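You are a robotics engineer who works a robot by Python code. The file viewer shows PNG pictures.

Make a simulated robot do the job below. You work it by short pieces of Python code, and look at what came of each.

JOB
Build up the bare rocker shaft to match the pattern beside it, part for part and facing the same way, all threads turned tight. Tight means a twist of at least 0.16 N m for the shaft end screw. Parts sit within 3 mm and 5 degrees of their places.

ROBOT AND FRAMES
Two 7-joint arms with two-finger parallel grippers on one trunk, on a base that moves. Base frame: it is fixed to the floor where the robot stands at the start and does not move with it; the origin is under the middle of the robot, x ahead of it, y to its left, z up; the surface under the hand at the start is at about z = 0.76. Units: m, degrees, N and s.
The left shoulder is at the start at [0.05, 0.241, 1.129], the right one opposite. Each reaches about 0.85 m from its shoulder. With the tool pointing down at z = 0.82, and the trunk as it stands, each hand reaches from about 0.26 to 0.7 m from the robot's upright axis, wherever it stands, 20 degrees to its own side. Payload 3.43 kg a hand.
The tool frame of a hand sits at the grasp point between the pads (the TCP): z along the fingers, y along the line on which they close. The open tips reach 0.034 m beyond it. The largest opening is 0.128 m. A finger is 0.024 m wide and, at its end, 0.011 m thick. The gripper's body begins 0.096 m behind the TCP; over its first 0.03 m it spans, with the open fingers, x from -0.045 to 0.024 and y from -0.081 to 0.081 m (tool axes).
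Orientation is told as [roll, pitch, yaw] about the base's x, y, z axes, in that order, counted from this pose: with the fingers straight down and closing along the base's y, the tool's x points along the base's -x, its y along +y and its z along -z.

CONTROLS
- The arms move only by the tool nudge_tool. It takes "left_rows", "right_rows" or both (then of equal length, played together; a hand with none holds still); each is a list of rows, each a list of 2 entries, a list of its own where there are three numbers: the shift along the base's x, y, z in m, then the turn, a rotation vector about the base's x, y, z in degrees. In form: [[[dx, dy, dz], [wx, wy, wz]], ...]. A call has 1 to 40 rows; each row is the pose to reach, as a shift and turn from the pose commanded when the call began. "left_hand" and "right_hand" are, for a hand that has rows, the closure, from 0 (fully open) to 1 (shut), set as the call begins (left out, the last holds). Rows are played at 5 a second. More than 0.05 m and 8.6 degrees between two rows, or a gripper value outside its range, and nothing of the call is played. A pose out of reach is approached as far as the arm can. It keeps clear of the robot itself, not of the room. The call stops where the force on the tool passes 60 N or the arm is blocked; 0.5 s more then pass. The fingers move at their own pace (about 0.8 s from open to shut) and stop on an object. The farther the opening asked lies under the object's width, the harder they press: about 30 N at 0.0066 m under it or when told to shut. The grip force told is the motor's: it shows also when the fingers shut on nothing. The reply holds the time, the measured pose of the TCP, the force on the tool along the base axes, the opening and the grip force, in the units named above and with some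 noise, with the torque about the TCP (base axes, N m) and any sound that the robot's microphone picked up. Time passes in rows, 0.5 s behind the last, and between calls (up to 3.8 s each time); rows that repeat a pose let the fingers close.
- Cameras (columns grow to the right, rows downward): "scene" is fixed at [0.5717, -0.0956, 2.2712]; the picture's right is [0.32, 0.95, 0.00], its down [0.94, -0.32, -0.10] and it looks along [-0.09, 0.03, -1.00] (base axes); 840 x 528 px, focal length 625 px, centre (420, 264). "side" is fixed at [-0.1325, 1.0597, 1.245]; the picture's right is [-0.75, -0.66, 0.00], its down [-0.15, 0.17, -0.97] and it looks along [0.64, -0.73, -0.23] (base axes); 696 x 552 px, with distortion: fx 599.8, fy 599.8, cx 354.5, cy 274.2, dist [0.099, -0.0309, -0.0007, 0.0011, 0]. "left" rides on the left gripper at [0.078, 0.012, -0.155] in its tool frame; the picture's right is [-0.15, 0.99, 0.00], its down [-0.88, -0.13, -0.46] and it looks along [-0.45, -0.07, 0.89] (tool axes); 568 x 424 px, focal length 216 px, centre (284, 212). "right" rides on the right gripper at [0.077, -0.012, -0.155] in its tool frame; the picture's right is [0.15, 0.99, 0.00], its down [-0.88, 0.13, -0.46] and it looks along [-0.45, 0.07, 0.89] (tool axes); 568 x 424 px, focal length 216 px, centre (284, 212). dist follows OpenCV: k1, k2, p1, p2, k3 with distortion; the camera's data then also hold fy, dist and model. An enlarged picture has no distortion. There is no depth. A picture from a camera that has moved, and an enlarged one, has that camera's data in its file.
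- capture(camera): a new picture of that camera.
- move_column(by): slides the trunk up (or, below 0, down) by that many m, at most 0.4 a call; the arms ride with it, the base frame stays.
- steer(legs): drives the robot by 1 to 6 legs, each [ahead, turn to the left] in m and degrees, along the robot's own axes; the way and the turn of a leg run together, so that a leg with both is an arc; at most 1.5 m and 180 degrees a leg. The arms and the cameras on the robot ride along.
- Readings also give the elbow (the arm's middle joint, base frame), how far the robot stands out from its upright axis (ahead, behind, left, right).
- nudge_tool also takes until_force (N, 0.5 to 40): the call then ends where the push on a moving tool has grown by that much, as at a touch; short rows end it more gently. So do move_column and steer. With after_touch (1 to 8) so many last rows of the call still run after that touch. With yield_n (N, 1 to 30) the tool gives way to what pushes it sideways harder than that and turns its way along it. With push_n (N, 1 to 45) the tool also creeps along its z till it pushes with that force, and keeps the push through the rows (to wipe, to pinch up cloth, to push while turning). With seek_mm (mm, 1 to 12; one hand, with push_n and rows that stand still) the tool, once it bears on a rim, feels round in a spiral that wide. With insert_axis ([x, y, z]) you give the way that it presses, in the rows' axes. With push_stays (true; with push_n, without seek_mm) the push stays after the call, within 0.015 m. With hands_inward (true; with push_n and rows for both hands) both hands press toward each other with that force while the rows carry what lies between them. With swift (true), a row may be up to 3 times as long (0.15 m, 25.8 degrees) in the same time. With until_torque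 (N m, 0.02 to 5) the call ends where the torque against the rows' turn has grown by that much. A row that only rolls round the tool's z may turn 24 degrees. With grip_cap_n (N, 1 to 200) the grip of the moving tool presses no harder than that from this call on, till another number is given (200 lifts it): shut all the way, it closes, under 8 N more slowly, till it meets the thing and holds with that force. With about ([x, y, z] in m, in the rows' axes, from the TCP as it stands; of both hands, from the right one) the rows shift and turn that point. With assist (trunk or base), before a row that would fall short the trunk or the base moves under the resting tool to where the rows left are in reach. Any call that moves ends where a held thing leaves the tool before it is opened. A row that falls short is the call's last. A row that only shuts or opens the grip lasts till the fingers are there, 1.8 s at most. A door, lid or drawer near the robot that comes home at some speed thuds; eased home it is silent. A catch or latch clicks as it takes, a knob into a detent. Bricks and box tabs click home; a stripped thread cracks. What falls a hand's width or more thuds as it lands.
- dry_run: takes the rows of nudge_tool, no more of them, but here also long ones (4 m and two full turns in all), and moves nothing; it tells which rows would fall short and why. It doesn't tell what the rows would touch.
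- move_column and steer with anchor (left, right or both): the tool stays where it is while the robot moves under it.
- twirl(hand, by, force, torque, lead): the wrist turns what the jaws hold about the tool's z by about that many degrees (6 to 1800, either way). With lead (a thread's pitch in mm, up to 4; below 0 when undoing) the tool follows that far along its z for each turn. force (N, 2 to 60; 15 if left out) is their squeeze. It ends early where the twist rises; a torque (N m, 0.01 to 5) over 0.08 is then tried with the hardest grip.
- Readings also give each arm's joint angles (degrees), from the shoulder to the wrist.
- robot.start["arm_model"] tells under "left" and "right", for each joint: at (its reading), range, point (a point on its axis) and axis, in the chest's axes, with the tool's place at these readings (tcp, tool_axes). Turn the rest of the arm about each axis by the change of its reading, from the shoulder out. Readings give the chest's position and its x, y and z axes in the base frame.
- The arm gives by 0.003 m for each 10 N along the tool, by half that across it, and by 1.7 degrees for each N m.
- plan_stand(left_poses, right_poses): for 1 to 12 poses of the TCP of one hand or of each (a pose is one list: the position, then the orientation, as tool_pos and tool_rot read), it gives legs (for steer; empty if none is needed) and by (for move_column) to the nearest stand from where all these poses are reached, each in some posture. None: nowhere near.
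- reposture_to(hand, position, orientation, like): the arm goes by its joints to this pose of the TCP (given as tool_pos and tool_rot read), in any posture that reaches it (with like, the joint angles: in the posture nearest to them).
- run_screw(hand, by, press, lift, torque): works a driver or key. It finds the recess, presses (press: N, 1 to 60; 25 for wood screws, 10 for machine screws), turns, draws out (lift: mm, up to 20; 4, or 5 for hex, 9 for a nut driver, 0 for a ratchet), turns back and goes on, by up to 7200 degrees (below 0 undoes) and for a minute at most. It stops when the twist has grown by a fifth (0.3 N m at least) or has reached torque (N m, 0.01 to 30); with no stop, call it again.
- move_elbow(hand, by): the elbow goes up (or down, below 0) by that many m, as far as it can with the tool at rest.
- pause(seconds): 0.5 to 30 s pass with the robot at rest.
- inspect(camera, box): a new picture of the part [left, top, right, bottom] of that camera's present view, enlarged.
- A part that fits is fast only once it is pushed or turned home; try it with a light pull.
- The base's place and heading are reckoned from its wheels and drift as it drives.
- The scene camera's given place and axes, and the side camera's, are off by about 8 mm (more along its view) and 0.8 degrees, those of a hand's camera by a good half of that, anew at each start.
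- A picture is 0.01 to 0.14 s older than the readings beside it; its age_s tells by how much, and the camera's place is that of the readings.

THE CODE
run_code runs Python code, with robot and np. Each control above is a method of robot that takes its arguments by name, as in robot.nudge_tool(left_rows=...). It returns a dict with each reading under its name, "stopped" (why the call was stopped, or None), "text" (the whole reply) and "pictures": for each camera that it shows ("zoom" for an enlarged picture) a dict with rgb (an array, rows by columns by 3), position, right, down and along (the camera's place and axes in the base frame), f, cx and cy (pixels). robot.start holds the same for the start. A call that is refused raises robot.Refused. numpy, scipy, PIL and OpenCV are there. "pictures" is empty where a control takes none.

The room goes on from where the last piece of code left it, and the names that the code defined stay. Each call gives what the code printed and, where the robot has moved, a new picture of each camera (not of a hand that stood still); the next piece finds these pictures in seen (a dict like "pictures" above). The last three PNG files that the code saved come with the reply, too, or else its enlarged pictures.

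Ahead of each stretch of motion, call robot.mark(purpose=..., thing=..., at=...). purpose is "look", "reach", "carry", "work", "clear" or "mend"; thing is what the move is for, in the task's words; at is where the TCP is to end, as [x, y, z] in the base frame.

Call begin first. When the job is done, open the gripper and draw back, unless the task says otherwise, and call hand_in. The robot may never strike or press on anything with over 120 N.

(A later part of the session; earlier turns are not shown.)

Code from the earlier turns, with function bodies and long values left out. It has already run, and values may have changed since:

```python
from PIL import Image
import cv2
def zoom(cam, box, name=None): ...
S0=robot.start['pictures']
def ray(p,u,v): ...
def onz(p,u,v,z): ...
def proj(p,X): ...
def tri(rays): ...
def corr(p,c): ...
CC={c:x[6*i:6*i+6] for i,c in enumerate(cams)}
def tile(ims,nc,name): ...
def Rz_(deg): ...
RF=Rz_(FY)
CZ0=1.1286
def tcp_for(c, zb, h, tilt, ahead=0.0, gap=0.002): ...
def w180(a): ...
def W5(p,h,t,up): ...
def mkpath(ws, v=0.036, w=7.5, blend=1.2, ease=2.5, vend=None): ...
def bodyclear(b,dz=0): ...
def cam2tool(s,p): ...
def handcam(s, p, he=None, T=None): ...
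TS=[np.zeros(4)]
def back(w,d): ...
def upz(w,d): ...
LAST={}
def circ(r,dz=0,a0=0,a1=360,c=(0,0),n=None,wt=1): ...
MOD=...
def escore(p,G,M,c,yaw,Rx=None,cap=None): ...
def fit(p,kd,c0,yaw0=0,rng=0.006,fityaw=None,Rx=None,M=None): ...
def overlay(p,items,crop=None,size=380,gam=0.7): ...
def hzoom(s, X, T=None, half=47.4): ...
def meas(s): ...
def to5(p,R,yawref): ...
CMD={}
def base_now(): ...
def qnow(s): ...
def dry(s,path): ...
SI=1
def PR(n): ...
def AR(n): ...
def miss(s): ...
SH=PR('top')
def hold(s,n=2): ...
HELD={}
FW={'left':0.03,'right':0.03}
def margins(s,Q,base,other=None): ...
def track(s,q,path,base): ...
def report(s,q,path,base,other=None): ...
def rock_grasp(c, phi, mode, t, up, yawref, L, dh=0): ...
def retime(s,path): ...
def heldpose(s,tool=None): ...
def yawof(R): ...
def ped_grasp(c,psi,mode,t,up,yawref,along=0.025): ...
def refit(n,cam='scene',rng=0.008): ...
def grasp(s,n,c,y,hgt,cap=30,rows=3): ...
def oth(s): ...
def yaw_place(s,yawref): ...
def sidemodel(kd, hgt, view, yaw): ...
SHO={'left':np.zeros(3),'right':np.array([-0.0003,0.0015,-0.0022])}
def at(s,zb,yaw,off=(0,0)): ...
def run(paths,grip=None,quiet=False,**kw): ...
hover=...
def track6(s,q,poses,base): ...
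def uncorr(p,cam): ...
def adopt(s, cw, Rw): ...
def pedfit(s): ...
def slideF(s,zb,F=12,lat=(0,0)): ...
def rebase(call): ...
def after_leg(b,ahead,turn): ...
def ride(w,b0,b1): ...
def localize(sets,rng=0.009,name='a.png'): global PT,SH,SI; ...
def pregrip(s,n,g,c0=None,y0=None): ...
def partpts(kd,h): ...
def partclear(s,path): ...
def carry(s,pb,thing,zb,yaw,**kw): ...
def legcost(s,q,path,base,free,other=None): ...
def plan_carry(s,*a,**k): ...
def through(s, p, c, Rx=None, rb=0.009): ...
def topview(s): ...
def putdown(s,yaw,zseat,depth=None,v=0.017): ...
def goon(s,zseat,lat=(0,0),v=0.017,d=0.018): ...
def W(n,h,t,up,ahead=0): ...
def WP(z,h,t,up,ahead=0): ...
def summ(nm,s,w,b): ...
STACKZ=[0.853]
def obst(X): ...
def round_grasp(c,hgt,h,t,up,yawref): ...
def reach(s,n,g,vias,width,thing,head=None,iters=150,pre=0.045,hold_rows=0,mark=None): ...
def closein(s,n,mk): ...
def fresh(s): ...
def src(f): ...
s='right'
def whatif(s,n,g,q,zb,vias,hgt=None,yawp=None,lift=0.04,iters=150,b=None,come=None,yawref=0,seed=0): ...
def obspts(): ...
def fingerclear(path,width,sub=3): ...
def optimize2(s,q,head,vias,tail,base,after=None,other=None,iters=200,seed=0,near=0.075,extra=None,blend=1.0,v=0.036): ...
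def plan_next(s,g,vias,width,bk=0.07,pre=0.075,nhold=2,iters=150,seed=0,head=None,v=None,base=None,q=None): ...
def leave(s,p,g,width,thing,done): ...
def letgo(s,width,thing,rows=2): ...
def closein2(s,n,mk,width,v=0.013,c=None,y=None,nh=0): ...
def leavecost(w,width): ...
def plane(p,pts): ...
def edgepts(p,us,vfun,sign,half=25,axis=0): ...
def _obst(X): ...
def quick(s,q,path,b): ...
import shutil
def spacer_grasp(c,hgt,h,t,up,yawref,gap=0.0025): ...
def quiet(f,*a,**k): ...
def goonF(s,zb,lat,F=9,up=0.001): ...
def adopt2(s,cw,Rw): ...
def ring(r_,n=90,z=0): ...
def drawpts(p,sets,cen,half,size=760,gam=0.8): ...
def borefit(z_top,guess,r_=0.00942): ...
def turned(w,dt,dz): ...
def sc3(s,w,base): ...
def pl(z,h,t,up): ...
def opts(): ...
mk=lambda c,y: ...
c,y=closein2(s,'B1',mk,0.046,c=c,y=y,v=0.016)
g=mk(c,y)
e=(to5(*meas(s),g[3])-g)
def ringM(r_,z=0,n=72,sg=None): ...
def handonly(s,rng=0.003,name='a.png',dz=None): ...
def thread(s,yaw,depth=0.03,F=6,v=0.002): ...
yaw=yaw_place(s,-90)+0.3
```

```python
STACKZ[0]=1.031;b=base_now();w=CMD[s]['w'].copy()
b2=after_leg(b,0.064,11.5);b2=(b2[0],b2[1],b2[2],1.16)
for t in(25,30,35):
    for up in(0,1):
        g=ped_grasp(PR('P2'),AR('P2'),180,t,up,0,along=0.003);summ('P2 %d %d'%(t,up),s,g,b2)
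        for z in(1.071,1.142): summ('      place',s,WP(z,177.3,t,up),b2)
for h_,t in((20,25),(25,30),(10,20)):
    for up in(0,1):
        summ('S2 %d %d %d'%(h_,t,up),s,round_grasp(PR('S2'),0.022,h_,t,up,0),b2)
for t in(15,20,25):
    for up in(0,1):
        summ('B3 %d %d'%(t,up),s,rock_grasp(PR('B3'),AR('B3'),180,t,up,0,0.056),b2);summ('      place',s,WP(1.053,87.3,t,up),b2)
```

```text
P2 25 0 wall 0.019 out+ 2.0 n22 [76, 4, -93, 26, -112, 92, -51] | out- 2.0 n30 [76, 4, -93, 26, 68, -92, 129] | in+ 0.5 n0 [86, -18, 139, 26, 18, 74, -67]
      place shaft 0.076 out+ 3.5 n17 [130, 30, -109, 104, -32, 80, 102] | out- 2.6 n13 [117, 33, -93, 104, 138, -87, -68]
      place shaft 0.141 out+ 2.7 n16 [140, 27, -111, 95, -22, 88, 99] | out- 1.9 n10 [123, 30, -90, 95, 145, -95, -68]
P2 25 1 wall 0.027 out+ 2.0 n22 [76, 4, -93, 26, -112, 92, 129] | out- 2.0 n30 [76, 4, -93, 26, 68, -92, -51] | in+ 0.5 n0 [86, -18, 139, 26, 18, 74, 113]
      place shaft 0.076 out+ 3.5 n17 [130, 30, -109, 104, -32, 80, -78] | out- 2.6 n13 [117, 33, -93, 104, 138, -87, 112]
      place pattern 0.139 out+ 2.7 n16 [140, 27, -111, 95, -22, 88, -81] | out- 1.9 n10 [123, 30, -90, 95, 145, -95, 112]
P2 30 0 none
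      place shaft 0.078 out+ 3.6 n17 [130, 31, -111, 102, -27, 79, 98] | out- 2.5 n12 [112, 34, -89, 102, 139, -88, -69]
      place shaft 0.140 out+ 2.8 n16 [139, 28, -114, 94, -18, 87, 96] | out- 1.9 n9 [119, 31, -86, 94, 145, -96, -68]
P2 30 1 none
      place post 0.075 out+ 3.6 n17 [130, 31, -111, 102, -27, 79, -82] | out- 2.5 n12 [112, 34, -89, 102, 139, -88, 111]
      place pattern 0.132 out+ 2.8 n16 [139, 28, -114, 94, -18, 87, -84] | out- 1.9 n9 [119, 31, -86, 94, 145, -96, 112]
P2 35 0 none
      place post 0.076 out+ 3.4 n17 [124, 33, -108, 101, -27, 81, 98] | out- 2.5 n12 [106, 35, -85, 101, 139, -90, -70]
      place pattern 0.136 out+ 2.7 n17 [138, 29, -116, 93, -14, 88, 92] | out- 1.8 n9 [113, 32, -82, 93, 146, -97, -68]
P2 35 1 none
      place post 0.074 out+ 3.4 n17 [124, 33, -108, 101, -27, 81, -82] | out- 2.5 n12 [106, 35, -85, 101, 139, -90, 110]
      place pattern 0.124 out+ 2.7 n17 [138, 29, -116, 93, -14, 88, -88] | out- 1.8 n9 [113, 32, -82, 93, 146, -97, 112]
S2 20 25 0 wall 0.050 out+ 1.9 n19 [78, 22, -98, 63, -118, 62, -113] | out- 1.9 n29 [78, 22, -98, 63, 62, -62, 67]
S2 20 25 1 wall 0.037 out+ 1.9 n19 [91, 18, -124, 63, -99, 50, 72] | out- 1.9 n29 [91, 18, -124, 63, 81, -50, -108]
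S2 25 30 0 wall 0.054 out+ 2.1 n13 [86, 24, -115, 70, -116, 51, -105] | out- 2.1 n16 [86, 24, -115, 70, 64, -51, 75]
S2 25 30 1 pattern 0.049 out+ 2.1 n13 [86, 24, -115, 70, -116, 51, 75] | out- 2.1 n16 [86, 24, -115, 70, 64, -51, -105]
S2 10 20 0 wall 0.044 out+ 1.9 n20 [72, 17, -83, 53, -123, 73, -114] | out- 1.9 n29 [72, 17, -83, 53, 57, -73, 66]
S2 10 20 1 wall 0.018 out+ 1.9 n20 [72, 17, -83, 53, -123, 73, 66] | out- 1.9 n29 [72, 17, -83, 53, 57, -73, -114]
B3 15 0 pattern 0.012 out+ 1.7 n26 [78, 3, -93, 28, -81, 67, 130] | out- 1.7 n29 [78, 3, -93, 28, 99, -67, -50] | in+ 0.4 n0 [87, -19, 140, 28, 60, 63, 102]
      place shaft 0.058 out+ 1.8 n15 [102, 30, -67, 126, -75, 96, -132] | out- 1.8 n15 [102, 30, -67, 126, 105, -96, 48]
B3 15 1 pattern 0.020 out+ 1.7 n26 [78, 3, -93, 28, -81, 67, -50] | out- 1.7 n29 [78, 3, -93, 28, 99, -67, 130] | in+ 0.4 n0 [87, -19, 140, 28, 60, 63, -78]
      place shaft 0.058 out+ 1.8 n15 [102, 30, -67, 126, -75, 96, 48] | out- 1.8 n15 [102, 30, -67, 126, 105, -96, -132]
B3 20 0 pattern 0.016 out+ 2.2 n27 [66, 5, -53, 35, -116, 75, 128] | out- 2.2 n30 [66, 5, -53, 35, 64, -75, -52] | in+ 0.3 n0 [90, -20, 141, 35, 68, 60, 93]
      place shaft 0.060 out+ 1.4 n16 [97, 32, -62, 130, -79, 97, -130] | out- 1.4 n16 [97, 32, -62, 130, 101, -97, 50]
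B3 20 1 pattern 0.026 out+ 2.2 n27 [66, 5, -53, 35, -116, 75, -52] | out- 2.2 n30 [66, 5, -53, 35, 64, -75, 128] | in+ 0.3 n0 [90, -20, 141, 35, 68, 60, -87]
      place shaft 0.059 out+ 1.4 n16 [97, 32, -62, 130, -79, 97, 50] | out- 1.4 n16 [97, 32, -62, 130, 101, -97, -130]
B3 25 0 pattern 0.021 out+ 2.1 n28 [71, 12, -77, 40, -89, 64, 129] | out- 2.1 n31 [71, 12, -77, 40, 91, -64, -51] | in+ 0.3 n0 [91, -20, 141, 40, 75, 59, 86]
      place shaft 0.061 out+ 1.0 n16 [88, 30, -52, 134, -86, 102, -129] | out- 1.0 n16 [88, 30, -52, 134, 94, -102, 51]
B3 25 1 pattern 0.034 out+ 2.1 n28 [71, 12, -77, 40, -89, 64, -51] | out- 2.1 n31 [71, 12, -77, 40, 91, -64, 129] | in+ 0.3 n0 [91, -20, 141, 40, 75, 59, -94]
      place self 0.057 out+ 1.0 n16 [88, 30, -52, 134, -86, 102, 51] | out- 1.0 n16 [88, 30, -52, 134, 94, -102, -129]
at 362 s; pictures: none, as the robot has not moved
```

```python
def simleg(nm,q,ws,bb,fw=0.028,show=False,v=0.036,wr=7.5):
    FW[s]=fw;p=mkpath(ws,v=v,w=wr,blend=1.0);print(nm,end='');q2=report(s,q,p,bb,None)
    if show: Q,E=track(s,q,p,bb);print(np.c_[p.round(3),Q.round(0)][::2])
    return q2
def fix(w_,yr): w_=w_.copy();w_[3]=yr+w180(w_[3]-yr);return w_
def chain(b2):
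    gS=round_grasp(PR('S2'),0.022,24,27,1,-150);preS=back(gS,0.085)
    b1=(b2[0],b2[1],b2[2],b[3]);mid=ride(upz(preS,b[3]-b2[3]),b1,b);print('mid',mid.round(3))
    q=simleg('leave',qnow(s),[w,back(w,0.05),np.array([0.46,0.11,1.15,-95,-17]),np.array([0.58,0.04,1.10,-130,-22]),mid],b)
    for k in np.linspace(0,1,5): bb=after_leg(b,0.064*k,11.5*k);print('  ride',{kk:round(float(v.min()),3) for kk,v in margins(s,q[None],bb).items() if v.min()<0.06})
    q=simleg('S2 in',q,[preS,gS],b2)
    top=fix(WP(1.142,80,27,1),-100);bot=fix(WP(1.031,80,27,1),-100)
    q=simleg('S2 carry',q,[gS,back(gS,0.06),np.array([0.66,0.15,1.05,-130,-27]),np.array([0.52,0.12,1.19,-105,-27]),upz(top,0.02),top,bot],b2,0.019)
    gB=rock_grasp(PR('B3'),AR('B3'),180,22,1,-70,0.056)
    q=simleg('B3 in',q,[bot,back(bot,0.06),np.array([0.50,0.10,1.14,-95,-22]),np.array([0.68,0.18,1.03,-80,-22]),back(gB,0.11),gB],b2)
    top=fix(WP(1.142,87.3,22,1),-100);bot=fix(WP(1.053,87.3,22,1),-100)
    q=simleg('B3 carry',q,[gB,back(gB,0.08),np.array([0.68,0.20,1.04,-80,-22]),np.array([0.53,0.13,1.19,-90,-22]),upz(top,0.02),top,bot],b2,0.021)
    gP=ped_grasp(PR('P2'),AR('P2'),180,25,1,-250,along=0.003)
    q=simleg('P2 in',q,[bot,back(bot,0.06),np.array([0.51,0.10,1.16,-115,-15]),np.array([0.66,0.13,1.05,-190,-18]),back(gP,0.12),gP],b2)
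    top=fix(WP(1.142,177.3,25,1),0);bot=fix(WP(1.071,177.3,25,1),0)
    q=simleg('P2 carry',q,[gP,back(gP,0.07),np.array([0.70,0.15,0.98,-180,-15]),np.array([0.58,0.13,1.16,-70,-12]),upz(top,0.035)+[0.03,-0.02,0,-10,3],upz(top,0.02),top,bot],b2,0.025)
    gR=rock_grasp(PR('R3'),AR('R3'),0,22,0,-50,0.047)
    q=simleg('R3 in',q,[bot,back(bot,0.08),np.array([0.53,0.08,1.19,-15,-10]),np.array([0.62,-0.17,1.14,-30,10]),np.array([0.64,-0.45,1.0,-45,20]),back(gR,0.11),gR],b2)
    top=fix(WP(1.142,-92.7,22,0),-90);bot=fix(WP(1.095,-92.7,22,0),-90)
    q=simleg('R3 carry',q,[gR,back(gR,0.08),np.array([0.64,-0.42,1.0,-55,18]),np.array([0.62,-0.15,1.14,-70,12]),np.array([0.50,0.10,1.20,-88,18]),upz(top,0.02),top,bot],b2,0.021)
for z_ in(1.16,): chain((b2[0],b2[1],b2[2],z_))
```

```text
mid [   0.748    0.11     0.933 -167.5    -27.   ]
leave n=18 err 0.0001 jm [53. 46. 38. 21. 52. 36. 97.] dq 7 end [  93.   30. -109.   84. -112.   64.   75.] E [ 0.56 -0.19  1.23] {'h_shaft': (0.03, 0), 'f_shaft': (0.002, 1), 'h_post': (0.044, 0), 'f_post': (-0.012, 0)}
  ride {}
  ride {}
  ride {}
  ride {}
  ride {'h_pattern': 0.035}
S2 in n=5 err 0.0007 jm [77. 46. 37. 61. 51. 52. 97.] dq 6 end [  84.   23. -110.   66. -113.   55.   69.] E [ 0.64 -0.03  1.12] {'h_pattern': (0.036, 0), 'f_table': (0.001, 4), 'h_wall': (0.044, 4), 'f_wall': (0.032, 4)}
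S2 carry n=24 err 0.0002 jm [35. 47. 37.  5. 50. 29. 99.] dq 8 end [126.  40. -93. 139. -80.  67.  59.] E [ 0.62 -0.14  1.31] {'h_shaft': (0.044, 23), 'f_shaft': (-0.007, 20), 'f_post': (0.0, 20), 'h_pattern': (0.042, 2), 'f_table': (0.007, 0), 'f_wall': (0.039, 0)}
B3 in n=22 err 0.0002 jm [ 39.  33.  49.   5.  86.  32. 114.] dq 9 end [ 78.  10. -97.  37. -72.  60. -51.] E [0.61 0.03 1.09] {'f_shaft': (0.001, 1), 'f_post': (-0.009, 1), 'h_pattern': (0.029, 21), 'f_pattern': (0.042, 21), 'f_table': (0.0, 21), 'h_wall': (0.041, 17), 'h_self': (0.039, 2)}
B3 carry n=24 err 0.0002 jm [ 36.  34.  49.  12.  90.  27. 122.] dq 8 end [128.  39. -93. 132. -69.  70.  43.] E [ 0.61 -0.14  1.32] {'f_shaft': (-0.005, 20), 'f_post': (-0.001, 21), 'h_pattern': (0.031, 0), 'f_table': (0.007, 0), 'h_wall': (0.045, 2)}
P2 in n=29 err 0.0007 jm [31. 22. 20. 12. 83. 23. 38.] dq 14 end [  84.    1. -127.   26.  -78.   84.  130.] E [0.58 0.07 1.11] {'f_shaft': (-0.001, 2), 'f_post': (-0.01, 1), 'a_pattern': (0.011, 21), 'h_pattern': (0.008, 21), 'f_table': (0.001, 28), 'h_wall': (0.027, 28), 'f_wall': (0.037, 28)}
P2 carry n=40 err 0.0008 jm [39. 24. 20. 25. 78. 15. 39.] dq 12 end [112.  33. -87. 104. -45.  90. -65.] E [ 0.63 -0.09  1.26] {'f_shaft': (-0.001, 38), 'f_post': (0.013, 39), 'a_pattern': (0.027, 4), 'h_pattern': (0.024, 4), 'f_table': (0.008, 0), 'h_wall': (0.029, 0), 'f_wall': (0.041, 0)}
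R3 in n=34 err 0.1886 jm [ 0.  7.  0. 21. 40.  0.  2.] dq 52 end [ 129.  130. -103.   48. -124.   66. -170.] E [ 0.38 -0.4   1.04] {'f_shaft': (0.002, 1), 'f_post': (0.015, 2), 'f_board': (0.002, 17), 'f_table': (0.0, 33), 'a_wall': (0.015, 19), 'h_wall': (-0.019, 19), 'f_wall': (0.01, 19)}
R3 carry n=34 err 0.1237 jm [ 9.  0. 45. 18. 40.  0.  3.] dq 26 end [-57. 147.  94. 103. -48. 109.  35.] E [ 0.62 -0.1   1.31] {'f_shaft': (0.04, 33), 'f_post': (0.034, 33), 'f_table': (0.007, 0)}
at 362 s; pictures: none, as the robot has not moved
```

```python
q_=corr(zoom('side',[400,300,696,552]),CC['s']);Image.fromarray((255*(q_['rgb']/255.)**0.6).astype(np.uint8)).save('a.png');print(q_['rgb'].shape)
sd_=corr(zoom('side',[0,0,696,552]),CC['s'])
for u,v in((590,374),(503,425),(338,540),(672,520)): print(u,v,onz(sd_,u,v,0.70).round(3))
for u,v in((503,478),(575,500)): print(u,v,onz(sd_,u,v,0.0).round(3))
sc_=corr(robot.capture(camera='scene')['pictures']['scene'],CC['t'])
print('corner',onz(sc_,303,243,0.7586).round(3))
Image.fromarray(zoom('scene',[270,100,540,270])['rgb']).save('b.png')
```

```text
(549, 696, 3)
590 374 [ 0.313 -0.257  0.7  ]
503 425 [0.345 0.092 0.7  ]
338 540 [0.358 0.534 0.7  ]
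672 520 [0.031 0.19  0.7  ]
503 478 [ 0.76  -0.787  0.   ]
575 500 [ 0.511 -0.828  0.   ]
corner [ 0.298 -0.292  0.759]
at 362 s; pictures: a.png, b.png
```

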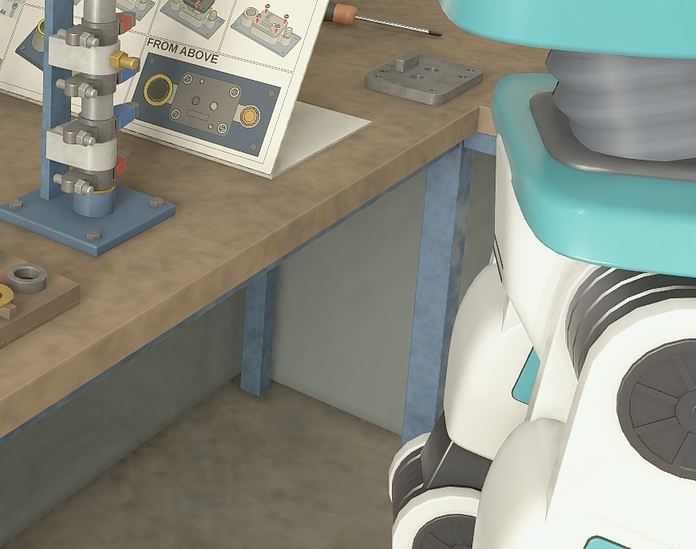

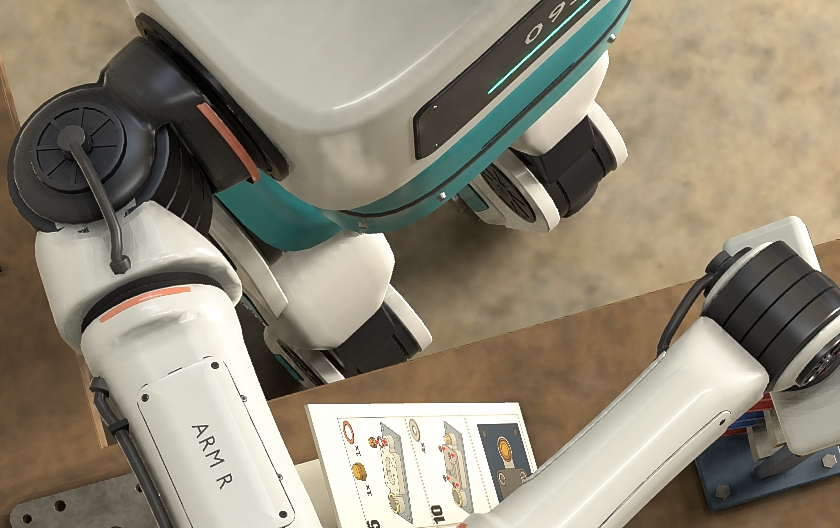

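```python
pr=robot.capture(camera='right')['pictures']['right'];zr=zoom('right',[0,130,260,324]);pl_=robot.capture(camera='left')['pictures']['left']
Image.fromarray(zr['rgb']).resize((1136,848),Image.BICUBIC).save('a.png');Image.fromarray(pl_['rgb']).resize((1136,848),Image.BICUBIC).save('b.png')
print(pr['position'],pl_['position'],pl_['along'])
Image.fromarray(np.concatenate([S0['side']['rgb'][:528],S0['scene']['rgb']],1)).save('c.png')
```

```text
[0.4331 0.223  1.2215] [0.1547 0.513  1.5077] [-0.0283  0.2168 -0.9758]
at 362 s; pictures: a.png, b.png, c.png
```

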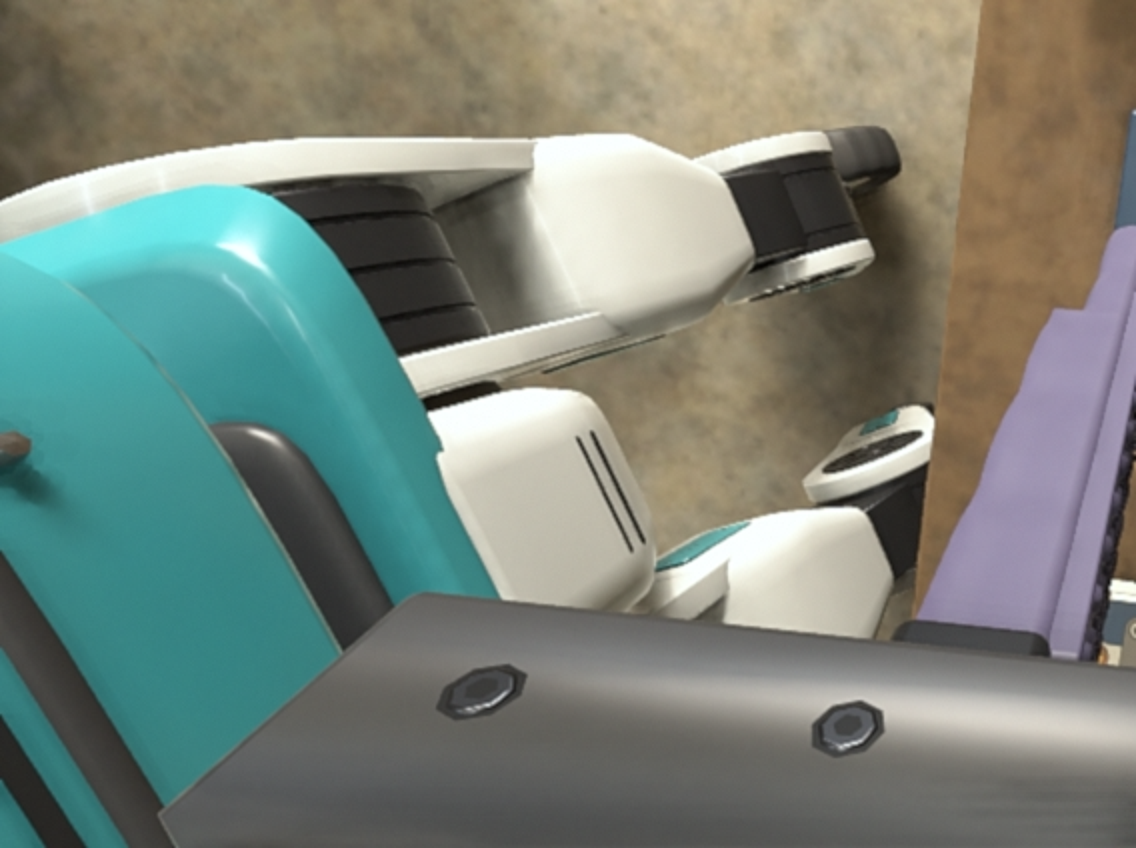

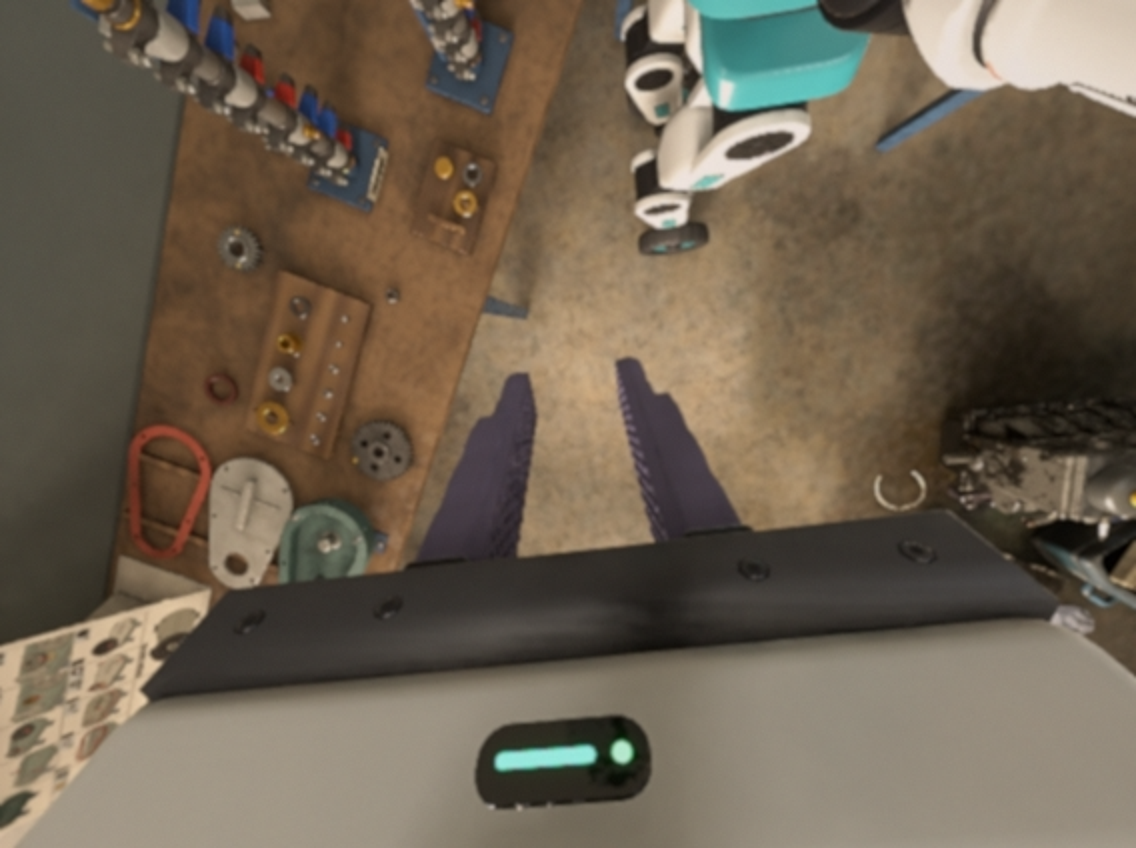

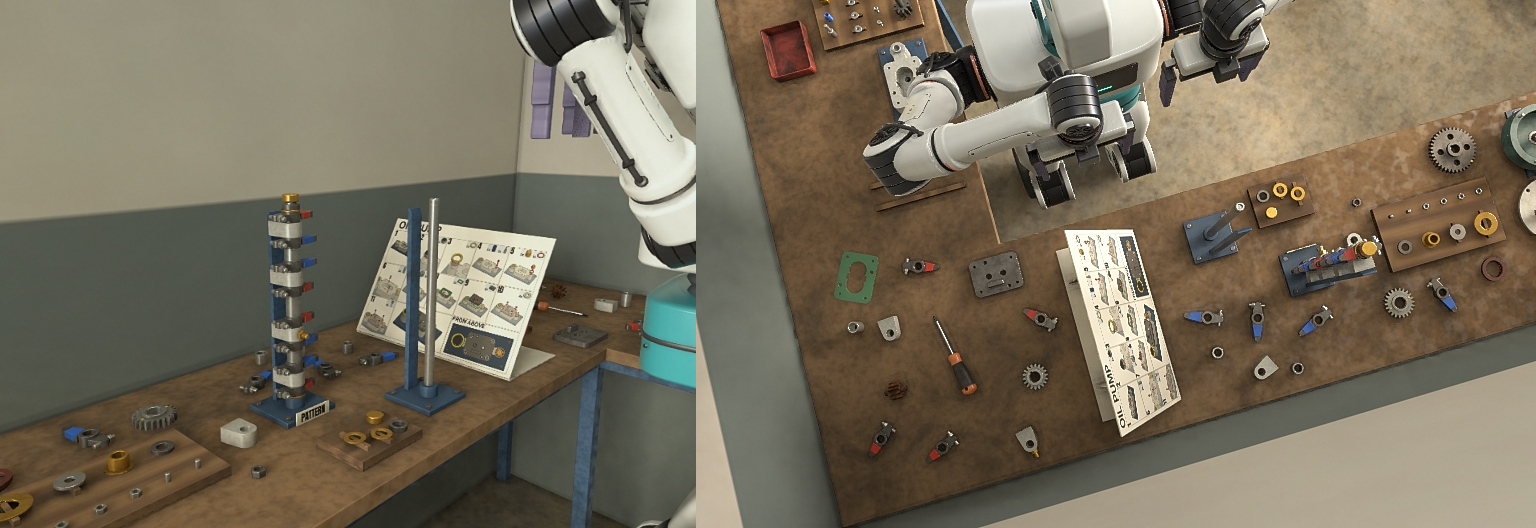

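```python
zr_=handcam('right',zr);pl2=handcam('left',pl_);kz=zr['rgb'].shape[1]/1136
sd2=corr(zoom('side',[520,280,696,552]),CC['s']);print(sd2['rgb'].shape)
bb=base_now()
def boxpts(cx,hx,hy,r_,z):
    a=np.linspace(0,2*np.pi,80,endpoint=False);X=np.c_[cx+np.sign(np.cos(a))*(hx-r_)+r_*np.cos(a),np.sign(np.sin(a))*(hy-r_)+r_*np.sin(a),np.full(80,z)]
    X=np.r_[X,np.c_[np.full(15,cx+hx),np.linspace(-hy+r_,hy-r_,15),np.full(15,z)],np.c_[np.linspace(cx-hx+r_,cx+hx-r_,15),np.full(15,hy),np.full(15,z)]]
    return X@Rz_(bb[2]).T+[bb[0],bb[1],0]
def show(p,sets,k=1.0):
    im=cv2.resize((255*(p['rgb']/255.)**0.8).astype(np.uint8),None,fx=k,fy=k,interpolation=cv2.INTER_CUBIC)
    for j,X in enumerate(sets):
        for x,y in proj(p,X)*k:
            if abs(x)<5000 and abs(y)<5000: cv2.circle(im,(int(x),int(y)),2,[(255,0,0),(255,0,255),(255,255,0),(0,0,255)][j%4],-1)
    return im
sets=[boxpts(0.0,0.085,0.115,0.04,0.87),boxpts(0,0.085,0.115,0.04,0.80)]
sz=corr(zoom('scene',[270,100,540,270]),CC['t'])
tile([show(zr_,sets,1.3),show(sd2,sets),show(pl2,sets,1.3),show(sz,sets,0.85)],2,'a.png')
```

```text
(549, 696, 3)
at 362 s; pictures: a.png
```

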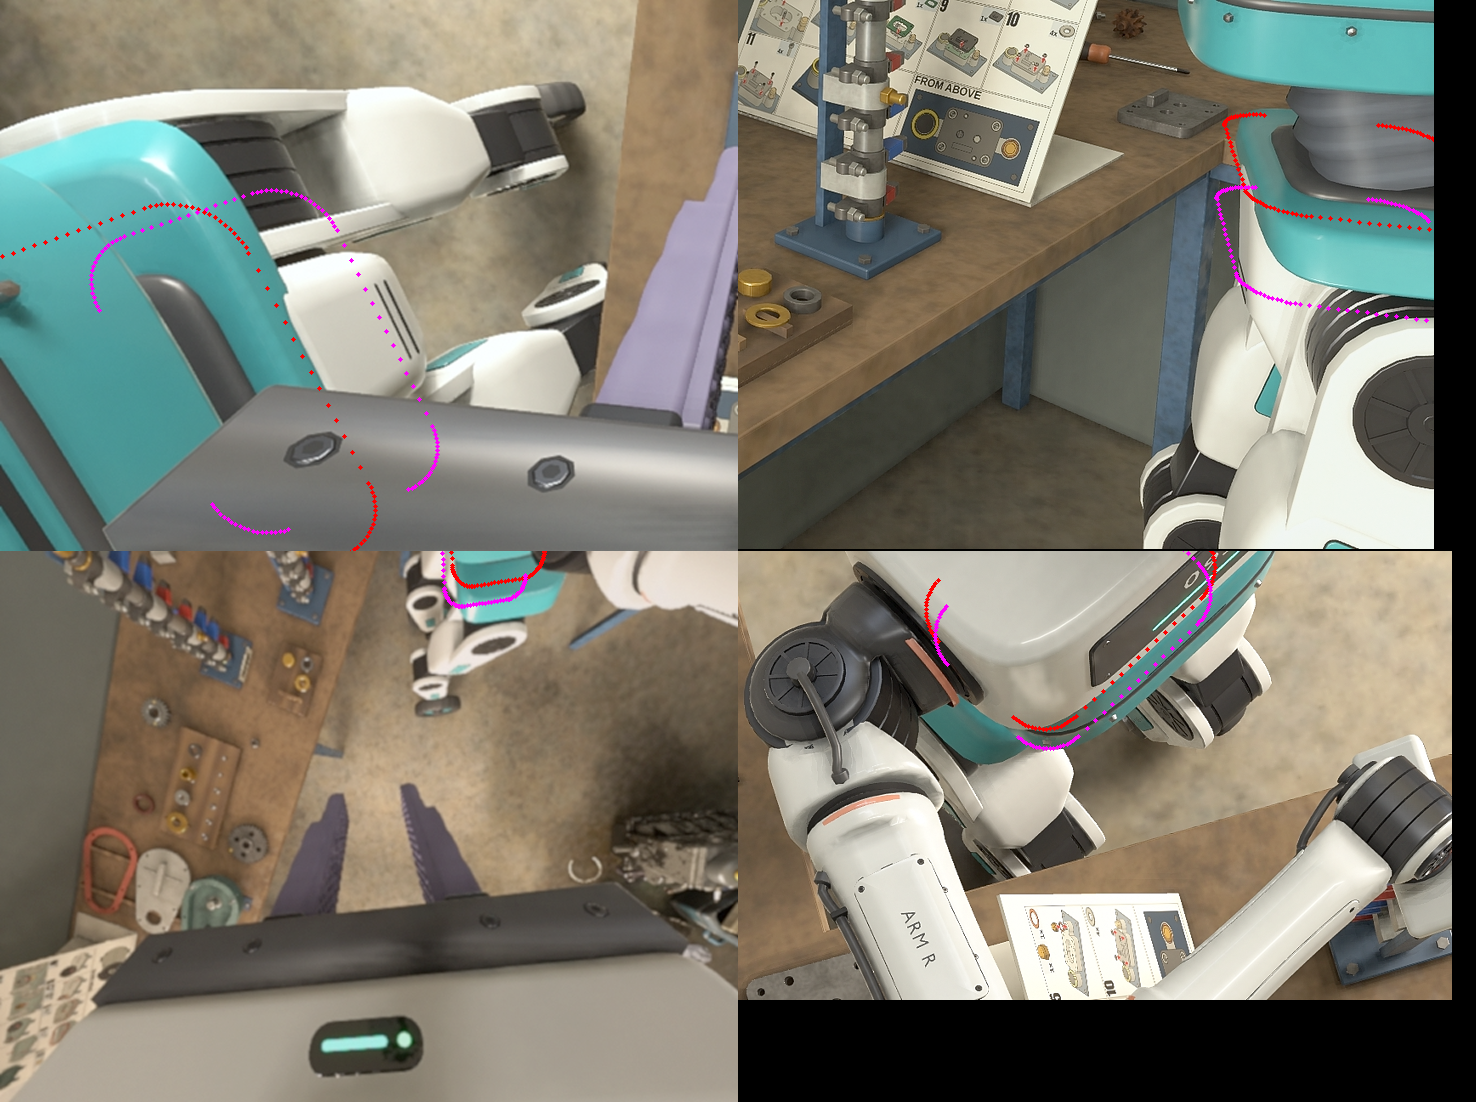

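```python
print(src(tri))
def loc(X): return (np.array(X)-[bb[0],bb[1],0])@Rz_(bb[2])
def tri2(obs_):
    A=np.zeros((3,3));B=np.zeros(3)
    for p,u,v in obs_:
        o,d=ray(p,u,v);M=np.eye(3)-np.outer(d,d);A+=M;B+=M@o
    X=np.linalg.solve(A,B);return X,[np.linalg.norm(np.cross(X-ray(p,u,v)[0],ray(p,u,v)[1])) for p,u,v in obs_]
X,e=tri2([(sd2,682,395),(pl2,380,72.5)]);print('hip disc',loc(X).round(3),np.round(e,3));yl=loc(X)[1]
X,e=tri2([(sd2,597,546),(pl2,354,91)]);print('teal tab',loc(X).round(3),np.round(e,3))
def onlat(p,u,v,y_):
    o,d=ray(p,u,v);o=loc(o);d=d@Rz_(bb[2]);return o+d*(y_-o[1])/d[1]
print([onlat(sd2,u,v,yl).round(3)[[0,2]].tolist() for u,v in((690,318),(640,325),(605,350),(588,390),(572,440),(555,500),(545,545))])
# right thigh's bulge and knee as seen from the side, on their middle plane
print([onlat(sd2,u,v,-0.13).round(3)[[0,2]].tolist() for u,v in((497,262),(470,295),(455,350),(455,420),(430,445),(403,500))])
X,e=tri2([(zr_,750*kz,255*kz),(sz,568,148)]);print('left cover tip',loc(X).round(3),np.round(e,3))
X,e=tri2([(zr_,868*kz,245*kz),(sz,555,228)]);print('left knee inner',loc(X).round(3),np.round(e,3))
Image.fromarray(sd2['rgb']).resize((1044,824),Image.BICUBIC).save('a.png')
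```

```text
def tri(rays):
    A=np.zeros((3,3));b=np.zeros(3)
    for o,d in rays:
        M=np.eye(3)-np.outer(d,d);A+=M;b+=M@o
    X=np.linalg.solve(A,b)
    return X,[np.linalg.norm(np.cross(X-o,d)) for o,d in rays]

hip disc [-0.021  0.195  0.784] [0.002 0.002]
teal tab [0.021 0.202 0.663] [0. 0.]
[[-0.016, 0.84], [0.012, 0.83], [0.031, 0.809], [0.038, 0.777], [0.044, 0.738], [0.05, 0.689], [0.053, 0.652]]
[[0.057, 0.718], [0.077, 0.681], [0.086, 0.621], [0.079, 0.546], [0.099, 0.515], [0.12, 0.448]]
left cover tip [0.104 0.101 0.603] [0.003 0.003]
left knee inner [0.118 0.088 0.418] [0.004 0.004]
at 362 s; pictures: a.png
```

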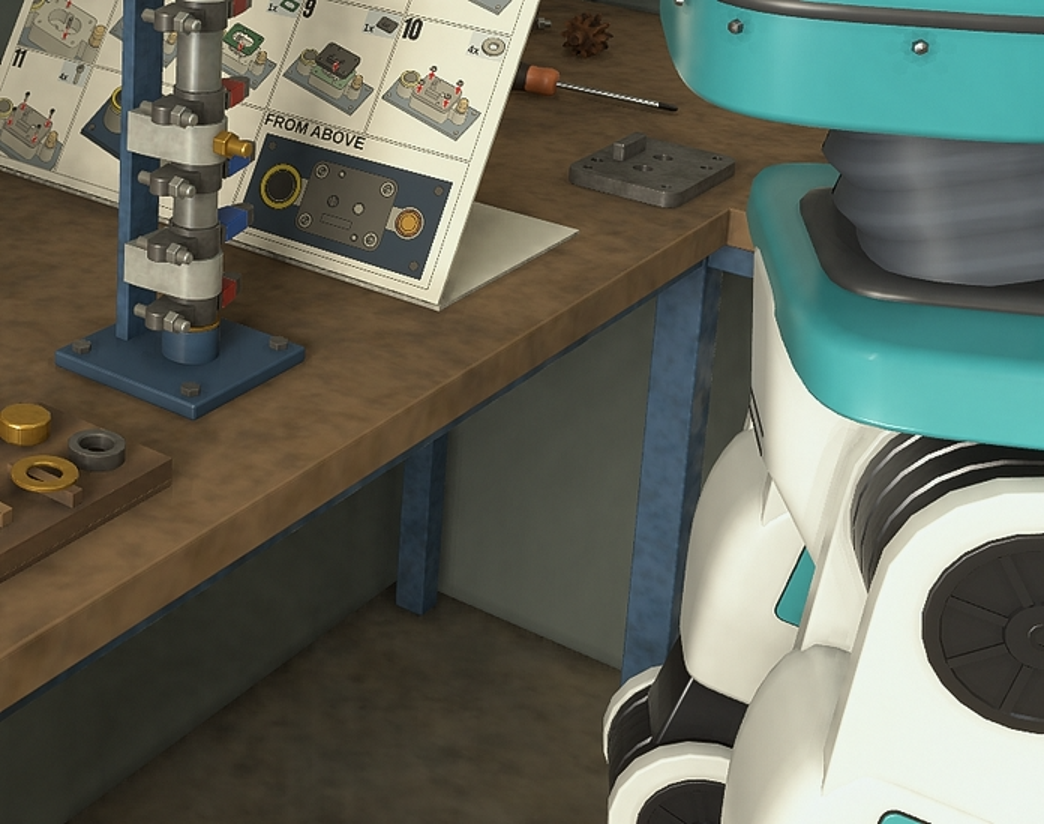

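```python
def hipclear(b_):
    a=np.radians(b_[2]+2.8);ext=max(0.052*np.cos(a)+0.203*abs(np.sin(a)),0.085*np.cos(a)+0.15*abs(np.sin(a)))
    return 0.312-(np.r_[b_[:2],0]@RF)[0]-ext
print('now',hipclear(b))
def opts():
    T={}
    T['S2']=[('%d_%d%s>%d'%(h,t,'u'*up,hp),[round_grasp(PR('S2'),0.022,h,t,up,0)]+pl(1.031,hp,t,up)) for h,t in((25,28),(32,36)) for hp in(10,85) for up in(1,)]
    T['B3']=[('h%d%s%+d'%(t,'u'*up,dh),[rock_grasp(PR('B3'),AR('B3'),180,t,up,0,0.056,dh=dh)]+pl(1.053,87.3+dh,t,up)) for t in(22,28,34,40) for up in(1,) for dh in(0,-12)]
    T['P2']=[('%d%s'%(t,'u'*up),[ped_grasp(PR('P2'),AR('P2'),180,t,up,0,along=0.003)]) for t in(22,) for up in(1,)]
    T['R3']=[('%d%s'%(t,'u'*up),[rock_grasp(PR('R3'),AR('R3'),0,t,up,0,0.047)]+pl(1.095,-92.7,t,up)) for t in(20,27,34) for up in(0,)]
    return T
T_=opts();out=[]
for ah in(0,0.015,0.03,0.045):
    for tn in(0,6,12,18,24):
        for z_ in(1.08,1.12,1.16):
            bb2=after_leg(b,ah,tn);bb2=(bb2[0],bb2[1],bb2[2],z_);hc=hipclear(bb2);bc=bodyclear(bb2,z_-CZ0)
            if hc<0.018 or bc<0.02: continue
            row=[];S_=[]
            for k,v in T_.items():
                sc=[min(sc3(s,w_,bb2) for w_ in ws) for nm,ws in v];i=int(np.argmax(sc));row.append('%s %s %.1f'%(k,v[i][0],sc[i]));S_.append(sc[i])
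            out.append((min(S_[:2])+0.2*np.clip(S_[2],0,1),(ah,tn,z_),hc,bc,row))
out.sort(key=lambda a:-a[0])
for o in out[:20]: print(o[1],'hip %.3f body %.3f'%o[2:4],' | '.join(o[4]))
```

```text
now 0.06249319637344619
(0, 18, 1.12) hip 0.026 body 0.034 S2 25_28u>10 1.8 | B3 h28u-12 1.4 | P2 22u -1.0 | R3 20 0.7
(0.015, 12, 1.12) hip 0.025 body 0.039 S2 25_28u>10 1.8 | B3 h28u-12 1.4 | P2 22u -1.0 | R3 20 0.7
(0, 12, 1.12) hip 0.038 body 0.044 S2 25_28u>10 1.9 | B3 h34u-12 1.4 | P2 22u -1.0 | R3 20 0.5
(0.03, 6, 1.12) hip 0.026 body 0.039 S2 25_28u>10 1.9 | B3 h34u-12 1.4 | P2 22u -1.0 | R3 20 0.6
(0, 12, 1.08) hip 0.038 body 0.024 S2 25_28u>10 1.4 | B3 h34u-12 1.2 | P2 22u -1.0 | R3 20 -1.0
(0.015, 6, 1.08) hip 0.039 body 0.032 S2 25_28u>10 1.2 | B3 h34u-12 1.1 | P2 22u -1.0 | R3 20 -1.0
(0, 18, 1.16) hip 0.026 body 0.074 S2 25_28u>10 1.9 | B3 h28u-12 1.0 | P2 22u -1.0 | R3 27 0.7
(0.045, 0, 1.12) hip 0.023 body 0.043 S2 25_28u>10 1.7 | B3 h40u-12 1.0 | P2 22u -1.0 | R3 20 0.4
(0.015, 6, 1.12) hip 0.039 body 0.047 S2 25_28u>10 1.7 | B3 h40u-12 1.0 | P2 22u -1.0 | R3 20 0.5
(0.045, 0, 1.08) hip 0.023 body 0.024 S2 25_28u>10 1.2 | B3 h34u-12 1.0 | P2 22u -1.0 | R3 20 -1.0
(0.015, 12, 1.16) hip 0.025 body 0.077 S2 25_28u>10 1.9 | B3 h34u-12 0.7 | P2 22u -1.0 | R3 20 1.3
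(0, 12, 1.16) hip 0.038 body 0.079 S2 25_28u>10 1.9 | B3 h40u-12 0.4 | P2 22u -1.0 | R3 20 1.2
(0.03, 6, 1.16) hip 0.026 body 0.076 S2 25_28u>10 1.9 | B3 h40u-12 0.4 | P2 22u -1.0 | R3 20 1.2
(0, 0, 1.08) hip 0.062 body 0.064 S2 32_36u>10 0.6 | B3 h22u+0 -1.0 | P2 22u -1.0 | R3 20 -1.0
(0, 0, 1.12) hip 0.062 body 0.078 S2 32_36u>10 1.1 | B3 h22u+0 -1.0 | P2 22u -1.0 | R3 20 -1.0
(0, 0, 1.16) hip 0.062 body 0.102 S2 25_28u>10 -1.0 | B3 h22u+0 -1.0 | P2 22u -1.0 | R3 20 0.5
(0, 6, 1.08) hip 0.052 body 0.046 S2 25_28u>10 1.1 | B3 h22u+0 -1.0 | P2 22u -1.0 | R3 20 -1.0
(0, 6, 1.12) hip 0.052 body 0.058 S2 25_28u>10 1.5 | B3 h22u+0 -1.0 | P2 22u -1.0 | R3 20 0.3
(0, 6, 1.16) hip 0.052 body 0.088 S2 32_36u>10 1.9 | B3 h22u+0 -1.0 | P2 22u -1.0 | R3 20 1.0
(0.015, 0, 1.08) hip 0.049 body 0.054 S2 32_36u>10 0.8 | B3 h22u+0 -1.0 | P2 22u -1.0 | R3 20 -1.0
at 362 s; pictures: none, as the robot has not moved
```

```python
AH,TN,ZC=0.01,13,1.135
b2=after_leg(b,AH,TN);b2=(b2[0],b2[1],b2[2],ZC);print(b2,hipclear(b2),bodyclear(b2,ZC-CZ0))
def rock_grasp(c,phi,mode,t,up,yawref,L,dh=0,ahead=-0.001):
    h=phi+mode+dh;cc=np.array(c,float)
    if abs(mode)==90: cc[:2]+=(L-0.0375)/2*np.array([np.cos(np.radians(phi)),np.sin(np.radians(phi))])
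    w=W5(tcp_for(cc,cc[2]-0.018,h,t,ahead=ahead,gap=0.0022),h,t,up);w[3]=yawref+w180(w[3]-yawref);return w
def chain(b2):
    gS=round_grasp(PR('S2'),0.022,27,29,1,-150);preS=back(gS,0.085)+[0.005,-0.02,0,0,0]
    b1=(b2[0],b2[1],b2[2],b[3]);mid=ride(upz(preS,b[3]-b2[3]),b1,b);print('mid',mid.round(3))
    q=simleg('leave',qnow(s),[w,back(w,0.05),np.array([0.46,0.11,1.15,-95,-17]),np.array([0.60,0.05,1.10,-130,-22]),mid],b)
    for k in np.linspace(0,1,4): bb=after_leg(b,AH*k,TN*k);print('  ride',{kk:round(float(v.min()),3) for kk,v in margins(s,q[None],bb).items() if v.min()<0.06})
    print('  low',{kk:round(float(v.min()),3) for kk,v in margins(s,q[None],b2).items() if v.min()<0.07})
    q=simleg('S2 in',q,[preS,back(gS,0.04),gS],b2)
    top=fix(WP(1.142,25,29,1),-150);bot=fix(WP(1.031,25,29,1),-150)
    q=simleg('S2 carry',q,[gS,back(gS,0.06),np.array([0.66,0.15,1.05,-150,-29]),np.array([0.52,0.12,1.19,-155,-29]),upz(top,0.02),top,bot],b2,0.019)
    gB=rock_grasp(PR('B3'),AR('B3'),180,31,1,-70,0.056,dh=-12,ahead=-0.004)
    q=simleg('B3 in',q,[bot,back(bot,0.06),np.array([0.45,0.10,1.14,-140,-22]),np.array([0.66,0.15,1.05,-100,-26]),back(gB,0.11),gB],b2)
    top=fix(WP(1.142,75.3,31,1),-100);bot=fix(WP(1.053,75.3,31,1),-100)
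    q=simleg('B3 carry',q,[gB,back(gB,0.08),np.array([0.68,0.20,1.04,-90,-31]),np.array([0.53,0.14,1.19,-100,-31]),upz(top,0.02),top,bot],b2,0.021)
    gP=fix(ped_grasp(PR('P2'),AR('P2'),-90,22,1,-150,along=0.004),-150)
    q=simleg('P2 in',q,[bot,back(bot,0.06),np.array([0.50,0.09,1.15,-115,-25]),np.array([0.66,0.12,1.03,-145,-20]),back(gP,0.12),gP],b2,0.04)
    cc=np.r_[0.71,0.19,PR('P2')[2]];g2=fix(ped_grasp(cc,75,-90,22,1,-150,along=0.004),-180);g3=fix(ped_grasp(cc,75,0,22,1,-100,along=-0.006),-100)
    q=simleg('P2 set',q,[gP,upz(gP,0.02),upz(g2,0.02),g2],b2,0.033)
    q=simleg('P2 regrip',q,[g2,upz(g2,0.04),upz(g3,0.04),g3],b2,0.04)
    top=fix(WP(1.142,-2.7,22,1),-180);bot=fix(WP(1.071,-2.7,22,1),-180)
    q=simleg('P2 carry',q,[g3,upz(g3,0.06),np.array([0.63,0.13,1.03,-130,-22]),np.array([0.51,0.12,1.19,-170,-22]),upz(top,0.02),top,bot],b2,0.025)
    return q
qq=chain(b2)
```

```text
(np.float64(0.11392261733917787), np.float64(0.02079006033887951), np.float64(37.84036715634075), 1.135) 0.02741867958108321 0.052148461424422116
mid [   0.799    0.086    0.956 -166.     -29.   ]
leave n=18 err 0.0001 jm [ 54.  46.  39.  23.  54.  36. 108.] dq 7 end [  94.   33. -108.   78. -110.   61.   64.] E [ 0.56 -0.21  1.23] {'h_shaft': (0.03, 0), 'f_shaft': (0.002, 1), 'h_post': (0.044, 0), 'f_post': (-0.012, 0), 'h_wall': (0.045, 17), 'f_wall': (0.031, 17)}
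  ride {'h_wall': 0.045, 'f_wall': 0.031}
  ride {'h_wall': 0.053, 'f_wall': 0.037}
  ride {'f_wall': 0.046}
  ride {'f_wall': 0.06}
  low {'h_pattern': 0.062, 'a_board': 0.062, 'f_wall': 0.06}
S2 in n=6 err 0.0006 jm [ 76.  44.  39.  52.  54.  55. 108.] dq 7 end [  84.   21. -108.   54. -108.   52.   56.] E [ 0.59 -0.03  1.1 ] {'f_table': (0.001, 5), 'f_wall': (0.03, 5)}
S2 carry n=24 err 0.0001 jm [32. 44. 39. 20. 54. 13. 58.] dq 9 end [130.  21. -95. 124. -80.  89. 114.] E [ 0.54 -0.07  1.33] {'f_shaft': (-0.009, 22), 'f_post': (0.001, 23), 'f_table': (0.008, 0), 'f_wall': (0.038, 0)}
B3 in n=23 err 0.0007 jm [35. 37. 53. 15. 83. 19. 59.] dq 13 end [ 76.  14. -87.  34. -75.  55. -46.] E [0.57 0.   1.06] {'f_shaft': (-0.003, 1), 'f_post': (0.006, 0), 'h_pattern': (0.028, 22), 'f_pattern': (0.042, 22), 'a_board': (0.035, 20), 'f_table': (0.001, 22), 'h_self': (0.039, 2)}
B3 carry n=23 err 0.0002 jm [ 42.  38.  58.  13.  83.  28. 117.] dq 9 end [121.  43. -86. 131. -81.  75.  55.] E [ 0.58 -0.17  1.26] {'f_shaft': (-0.007, 19), 'f_post': (-0.002, 20), 'h_pattern': (0.031, 0), 'a_board': (0.035, 1), 'f_table': (0.007, 0)}
P2 in n=21 err 0.0007 jm [ 41.  56.  40.  13.  58.  23. 107.] dq 5 end [  87.   33. -107.   70. -106.   59.   60.] E [ 0.61 -0.1   1.11] {'f_shaft': (0.01, 2), 'f_post': (-0.02, 0), 'a_board': (0.04, 20), 'f_table': (0.001, 20), 'h_wall': (0.044, 20), 'f_wall': (0.044, 20)}
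P2 set n=9 err 0.0004 jm [80. 51. 39. 64. 54. 38. 61.] dq 9 end [  88.   28. -108.   80. -110.   77.  111.] E [ 0.6  -0.07  1.12] {'h_pattern': (0.043, 8), 'a_board': (0.041, 0), 'f_table': (0.001, 8)}
P2 regrip n=17 err 0.0007 jm [76. 51. 38. 48. 53. 36. 61.] dq 11 end [  88.   49. -108.   89.  -93.   48.    5.] E [ 0.61 -0.18  1.12] {'h_pattern': (0.043, 0), 'a_board': (0.019, 16), 'f_table': (0.001, 16)}
P2 carry n=21 err 0.0005 jm [29. 38. 39. 26. 71.  9. 45.] dq 10 end [136.  15. -98. 107. -64.  96. 127.] E [ 0.51 -0.05  1.35] {'f_shaft': (-0.0, 18), 'f_post': (0.017, 18), 'a_board': (0.023, 0), 'f_table': (0.008, 0)}
at 362 s; pictures: none, as the robot has not moved
```

```python
w=CMD[s]['w'].copy();print(w,miss(s)*1000);refit('S2');refit('B3');refit('P2')
gS=round_grasp(PR('S2'),0.022,27,29,1,-150);preS=back(gS,0.115)+[0.0,-0.02,0,0,0]
b1=(b2[0],b2[1],b2[2],b[3]);mid=ride(upz(preS,b[3]-b2[3]),b1,b);print(mid)
d_=np.array([np.cos(np.radians(w[3])),np.sin(np.radians(w[3])),0,0,0])
p=mkpath([w,upz(w+0.045*d_,0.04),np.array([0.48,0.08,1.12,-98,-18]),np.array([0.62,0.05,1.08,-132,-24]),mid],v=[0.018,0.03,0.036,0.036],blend=1.0)
p=np.r_[hold(s,3),retime(s,p)];p[2:,0]-=0.0005
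FW[s]=0.023;report(s,qnow(s),p,b,oth(s));m=miss(s);m[3:]=0
print((fingerclear(np.r_[w[None],p[:12]]+m,0.034,2)*1000).round(0).T);print(dry(s,p))
```

```text
[  0.4461   0.195    1.0509 -91.0431 -17.0762] [  -0.6403   -1.5007    0.     -236.1219  181.8474]
  S2 scene moved mm [ 0.  -0.1  0. ] yaw 0.0 score 0.95
  B3 scene moved mm [ 0.  -0.1  0. ] yaw -72.2 score 0.88
  P2 scene moved mm [-0.  -0.1  0. ] yaw 112.3 score 0.98
[   0.7801    0.0832    0.9826 -166.      -29.    ]
 n=22 err 0.0005 jm [ 56.  45.  40.  19.  54.  39. 105.] dq 7 end [  98.   35. -107.   84. -110.   65.   67.] E [ 0.56 -0.22  1.25] {'h_shaft': (0.023, 2), 'f_shaft': (-0.002, 2), 'h_post': (0.038, 0), 'f_post': (-0.019, 2)}
[[  8.   8.   8.   8.   8.   7.   7.   7.   7.   7.   7.   7.   9.  13.  18.  24.  32.  41.  51.  60.  69.  77.  87.  95. 105.]
 [  2.   2.   2.   2.   2.   2.   3.   3.   3.   3.   3.   2.   6.   7.  10.  17.  26.  36.  47.  58.  67.  72.  77.  79.  84.]]
every row is in reach
at 362 s; pictures: scene, side, 1189_zoom.png, 1190_zoom.png, 1191_zoom.png
```

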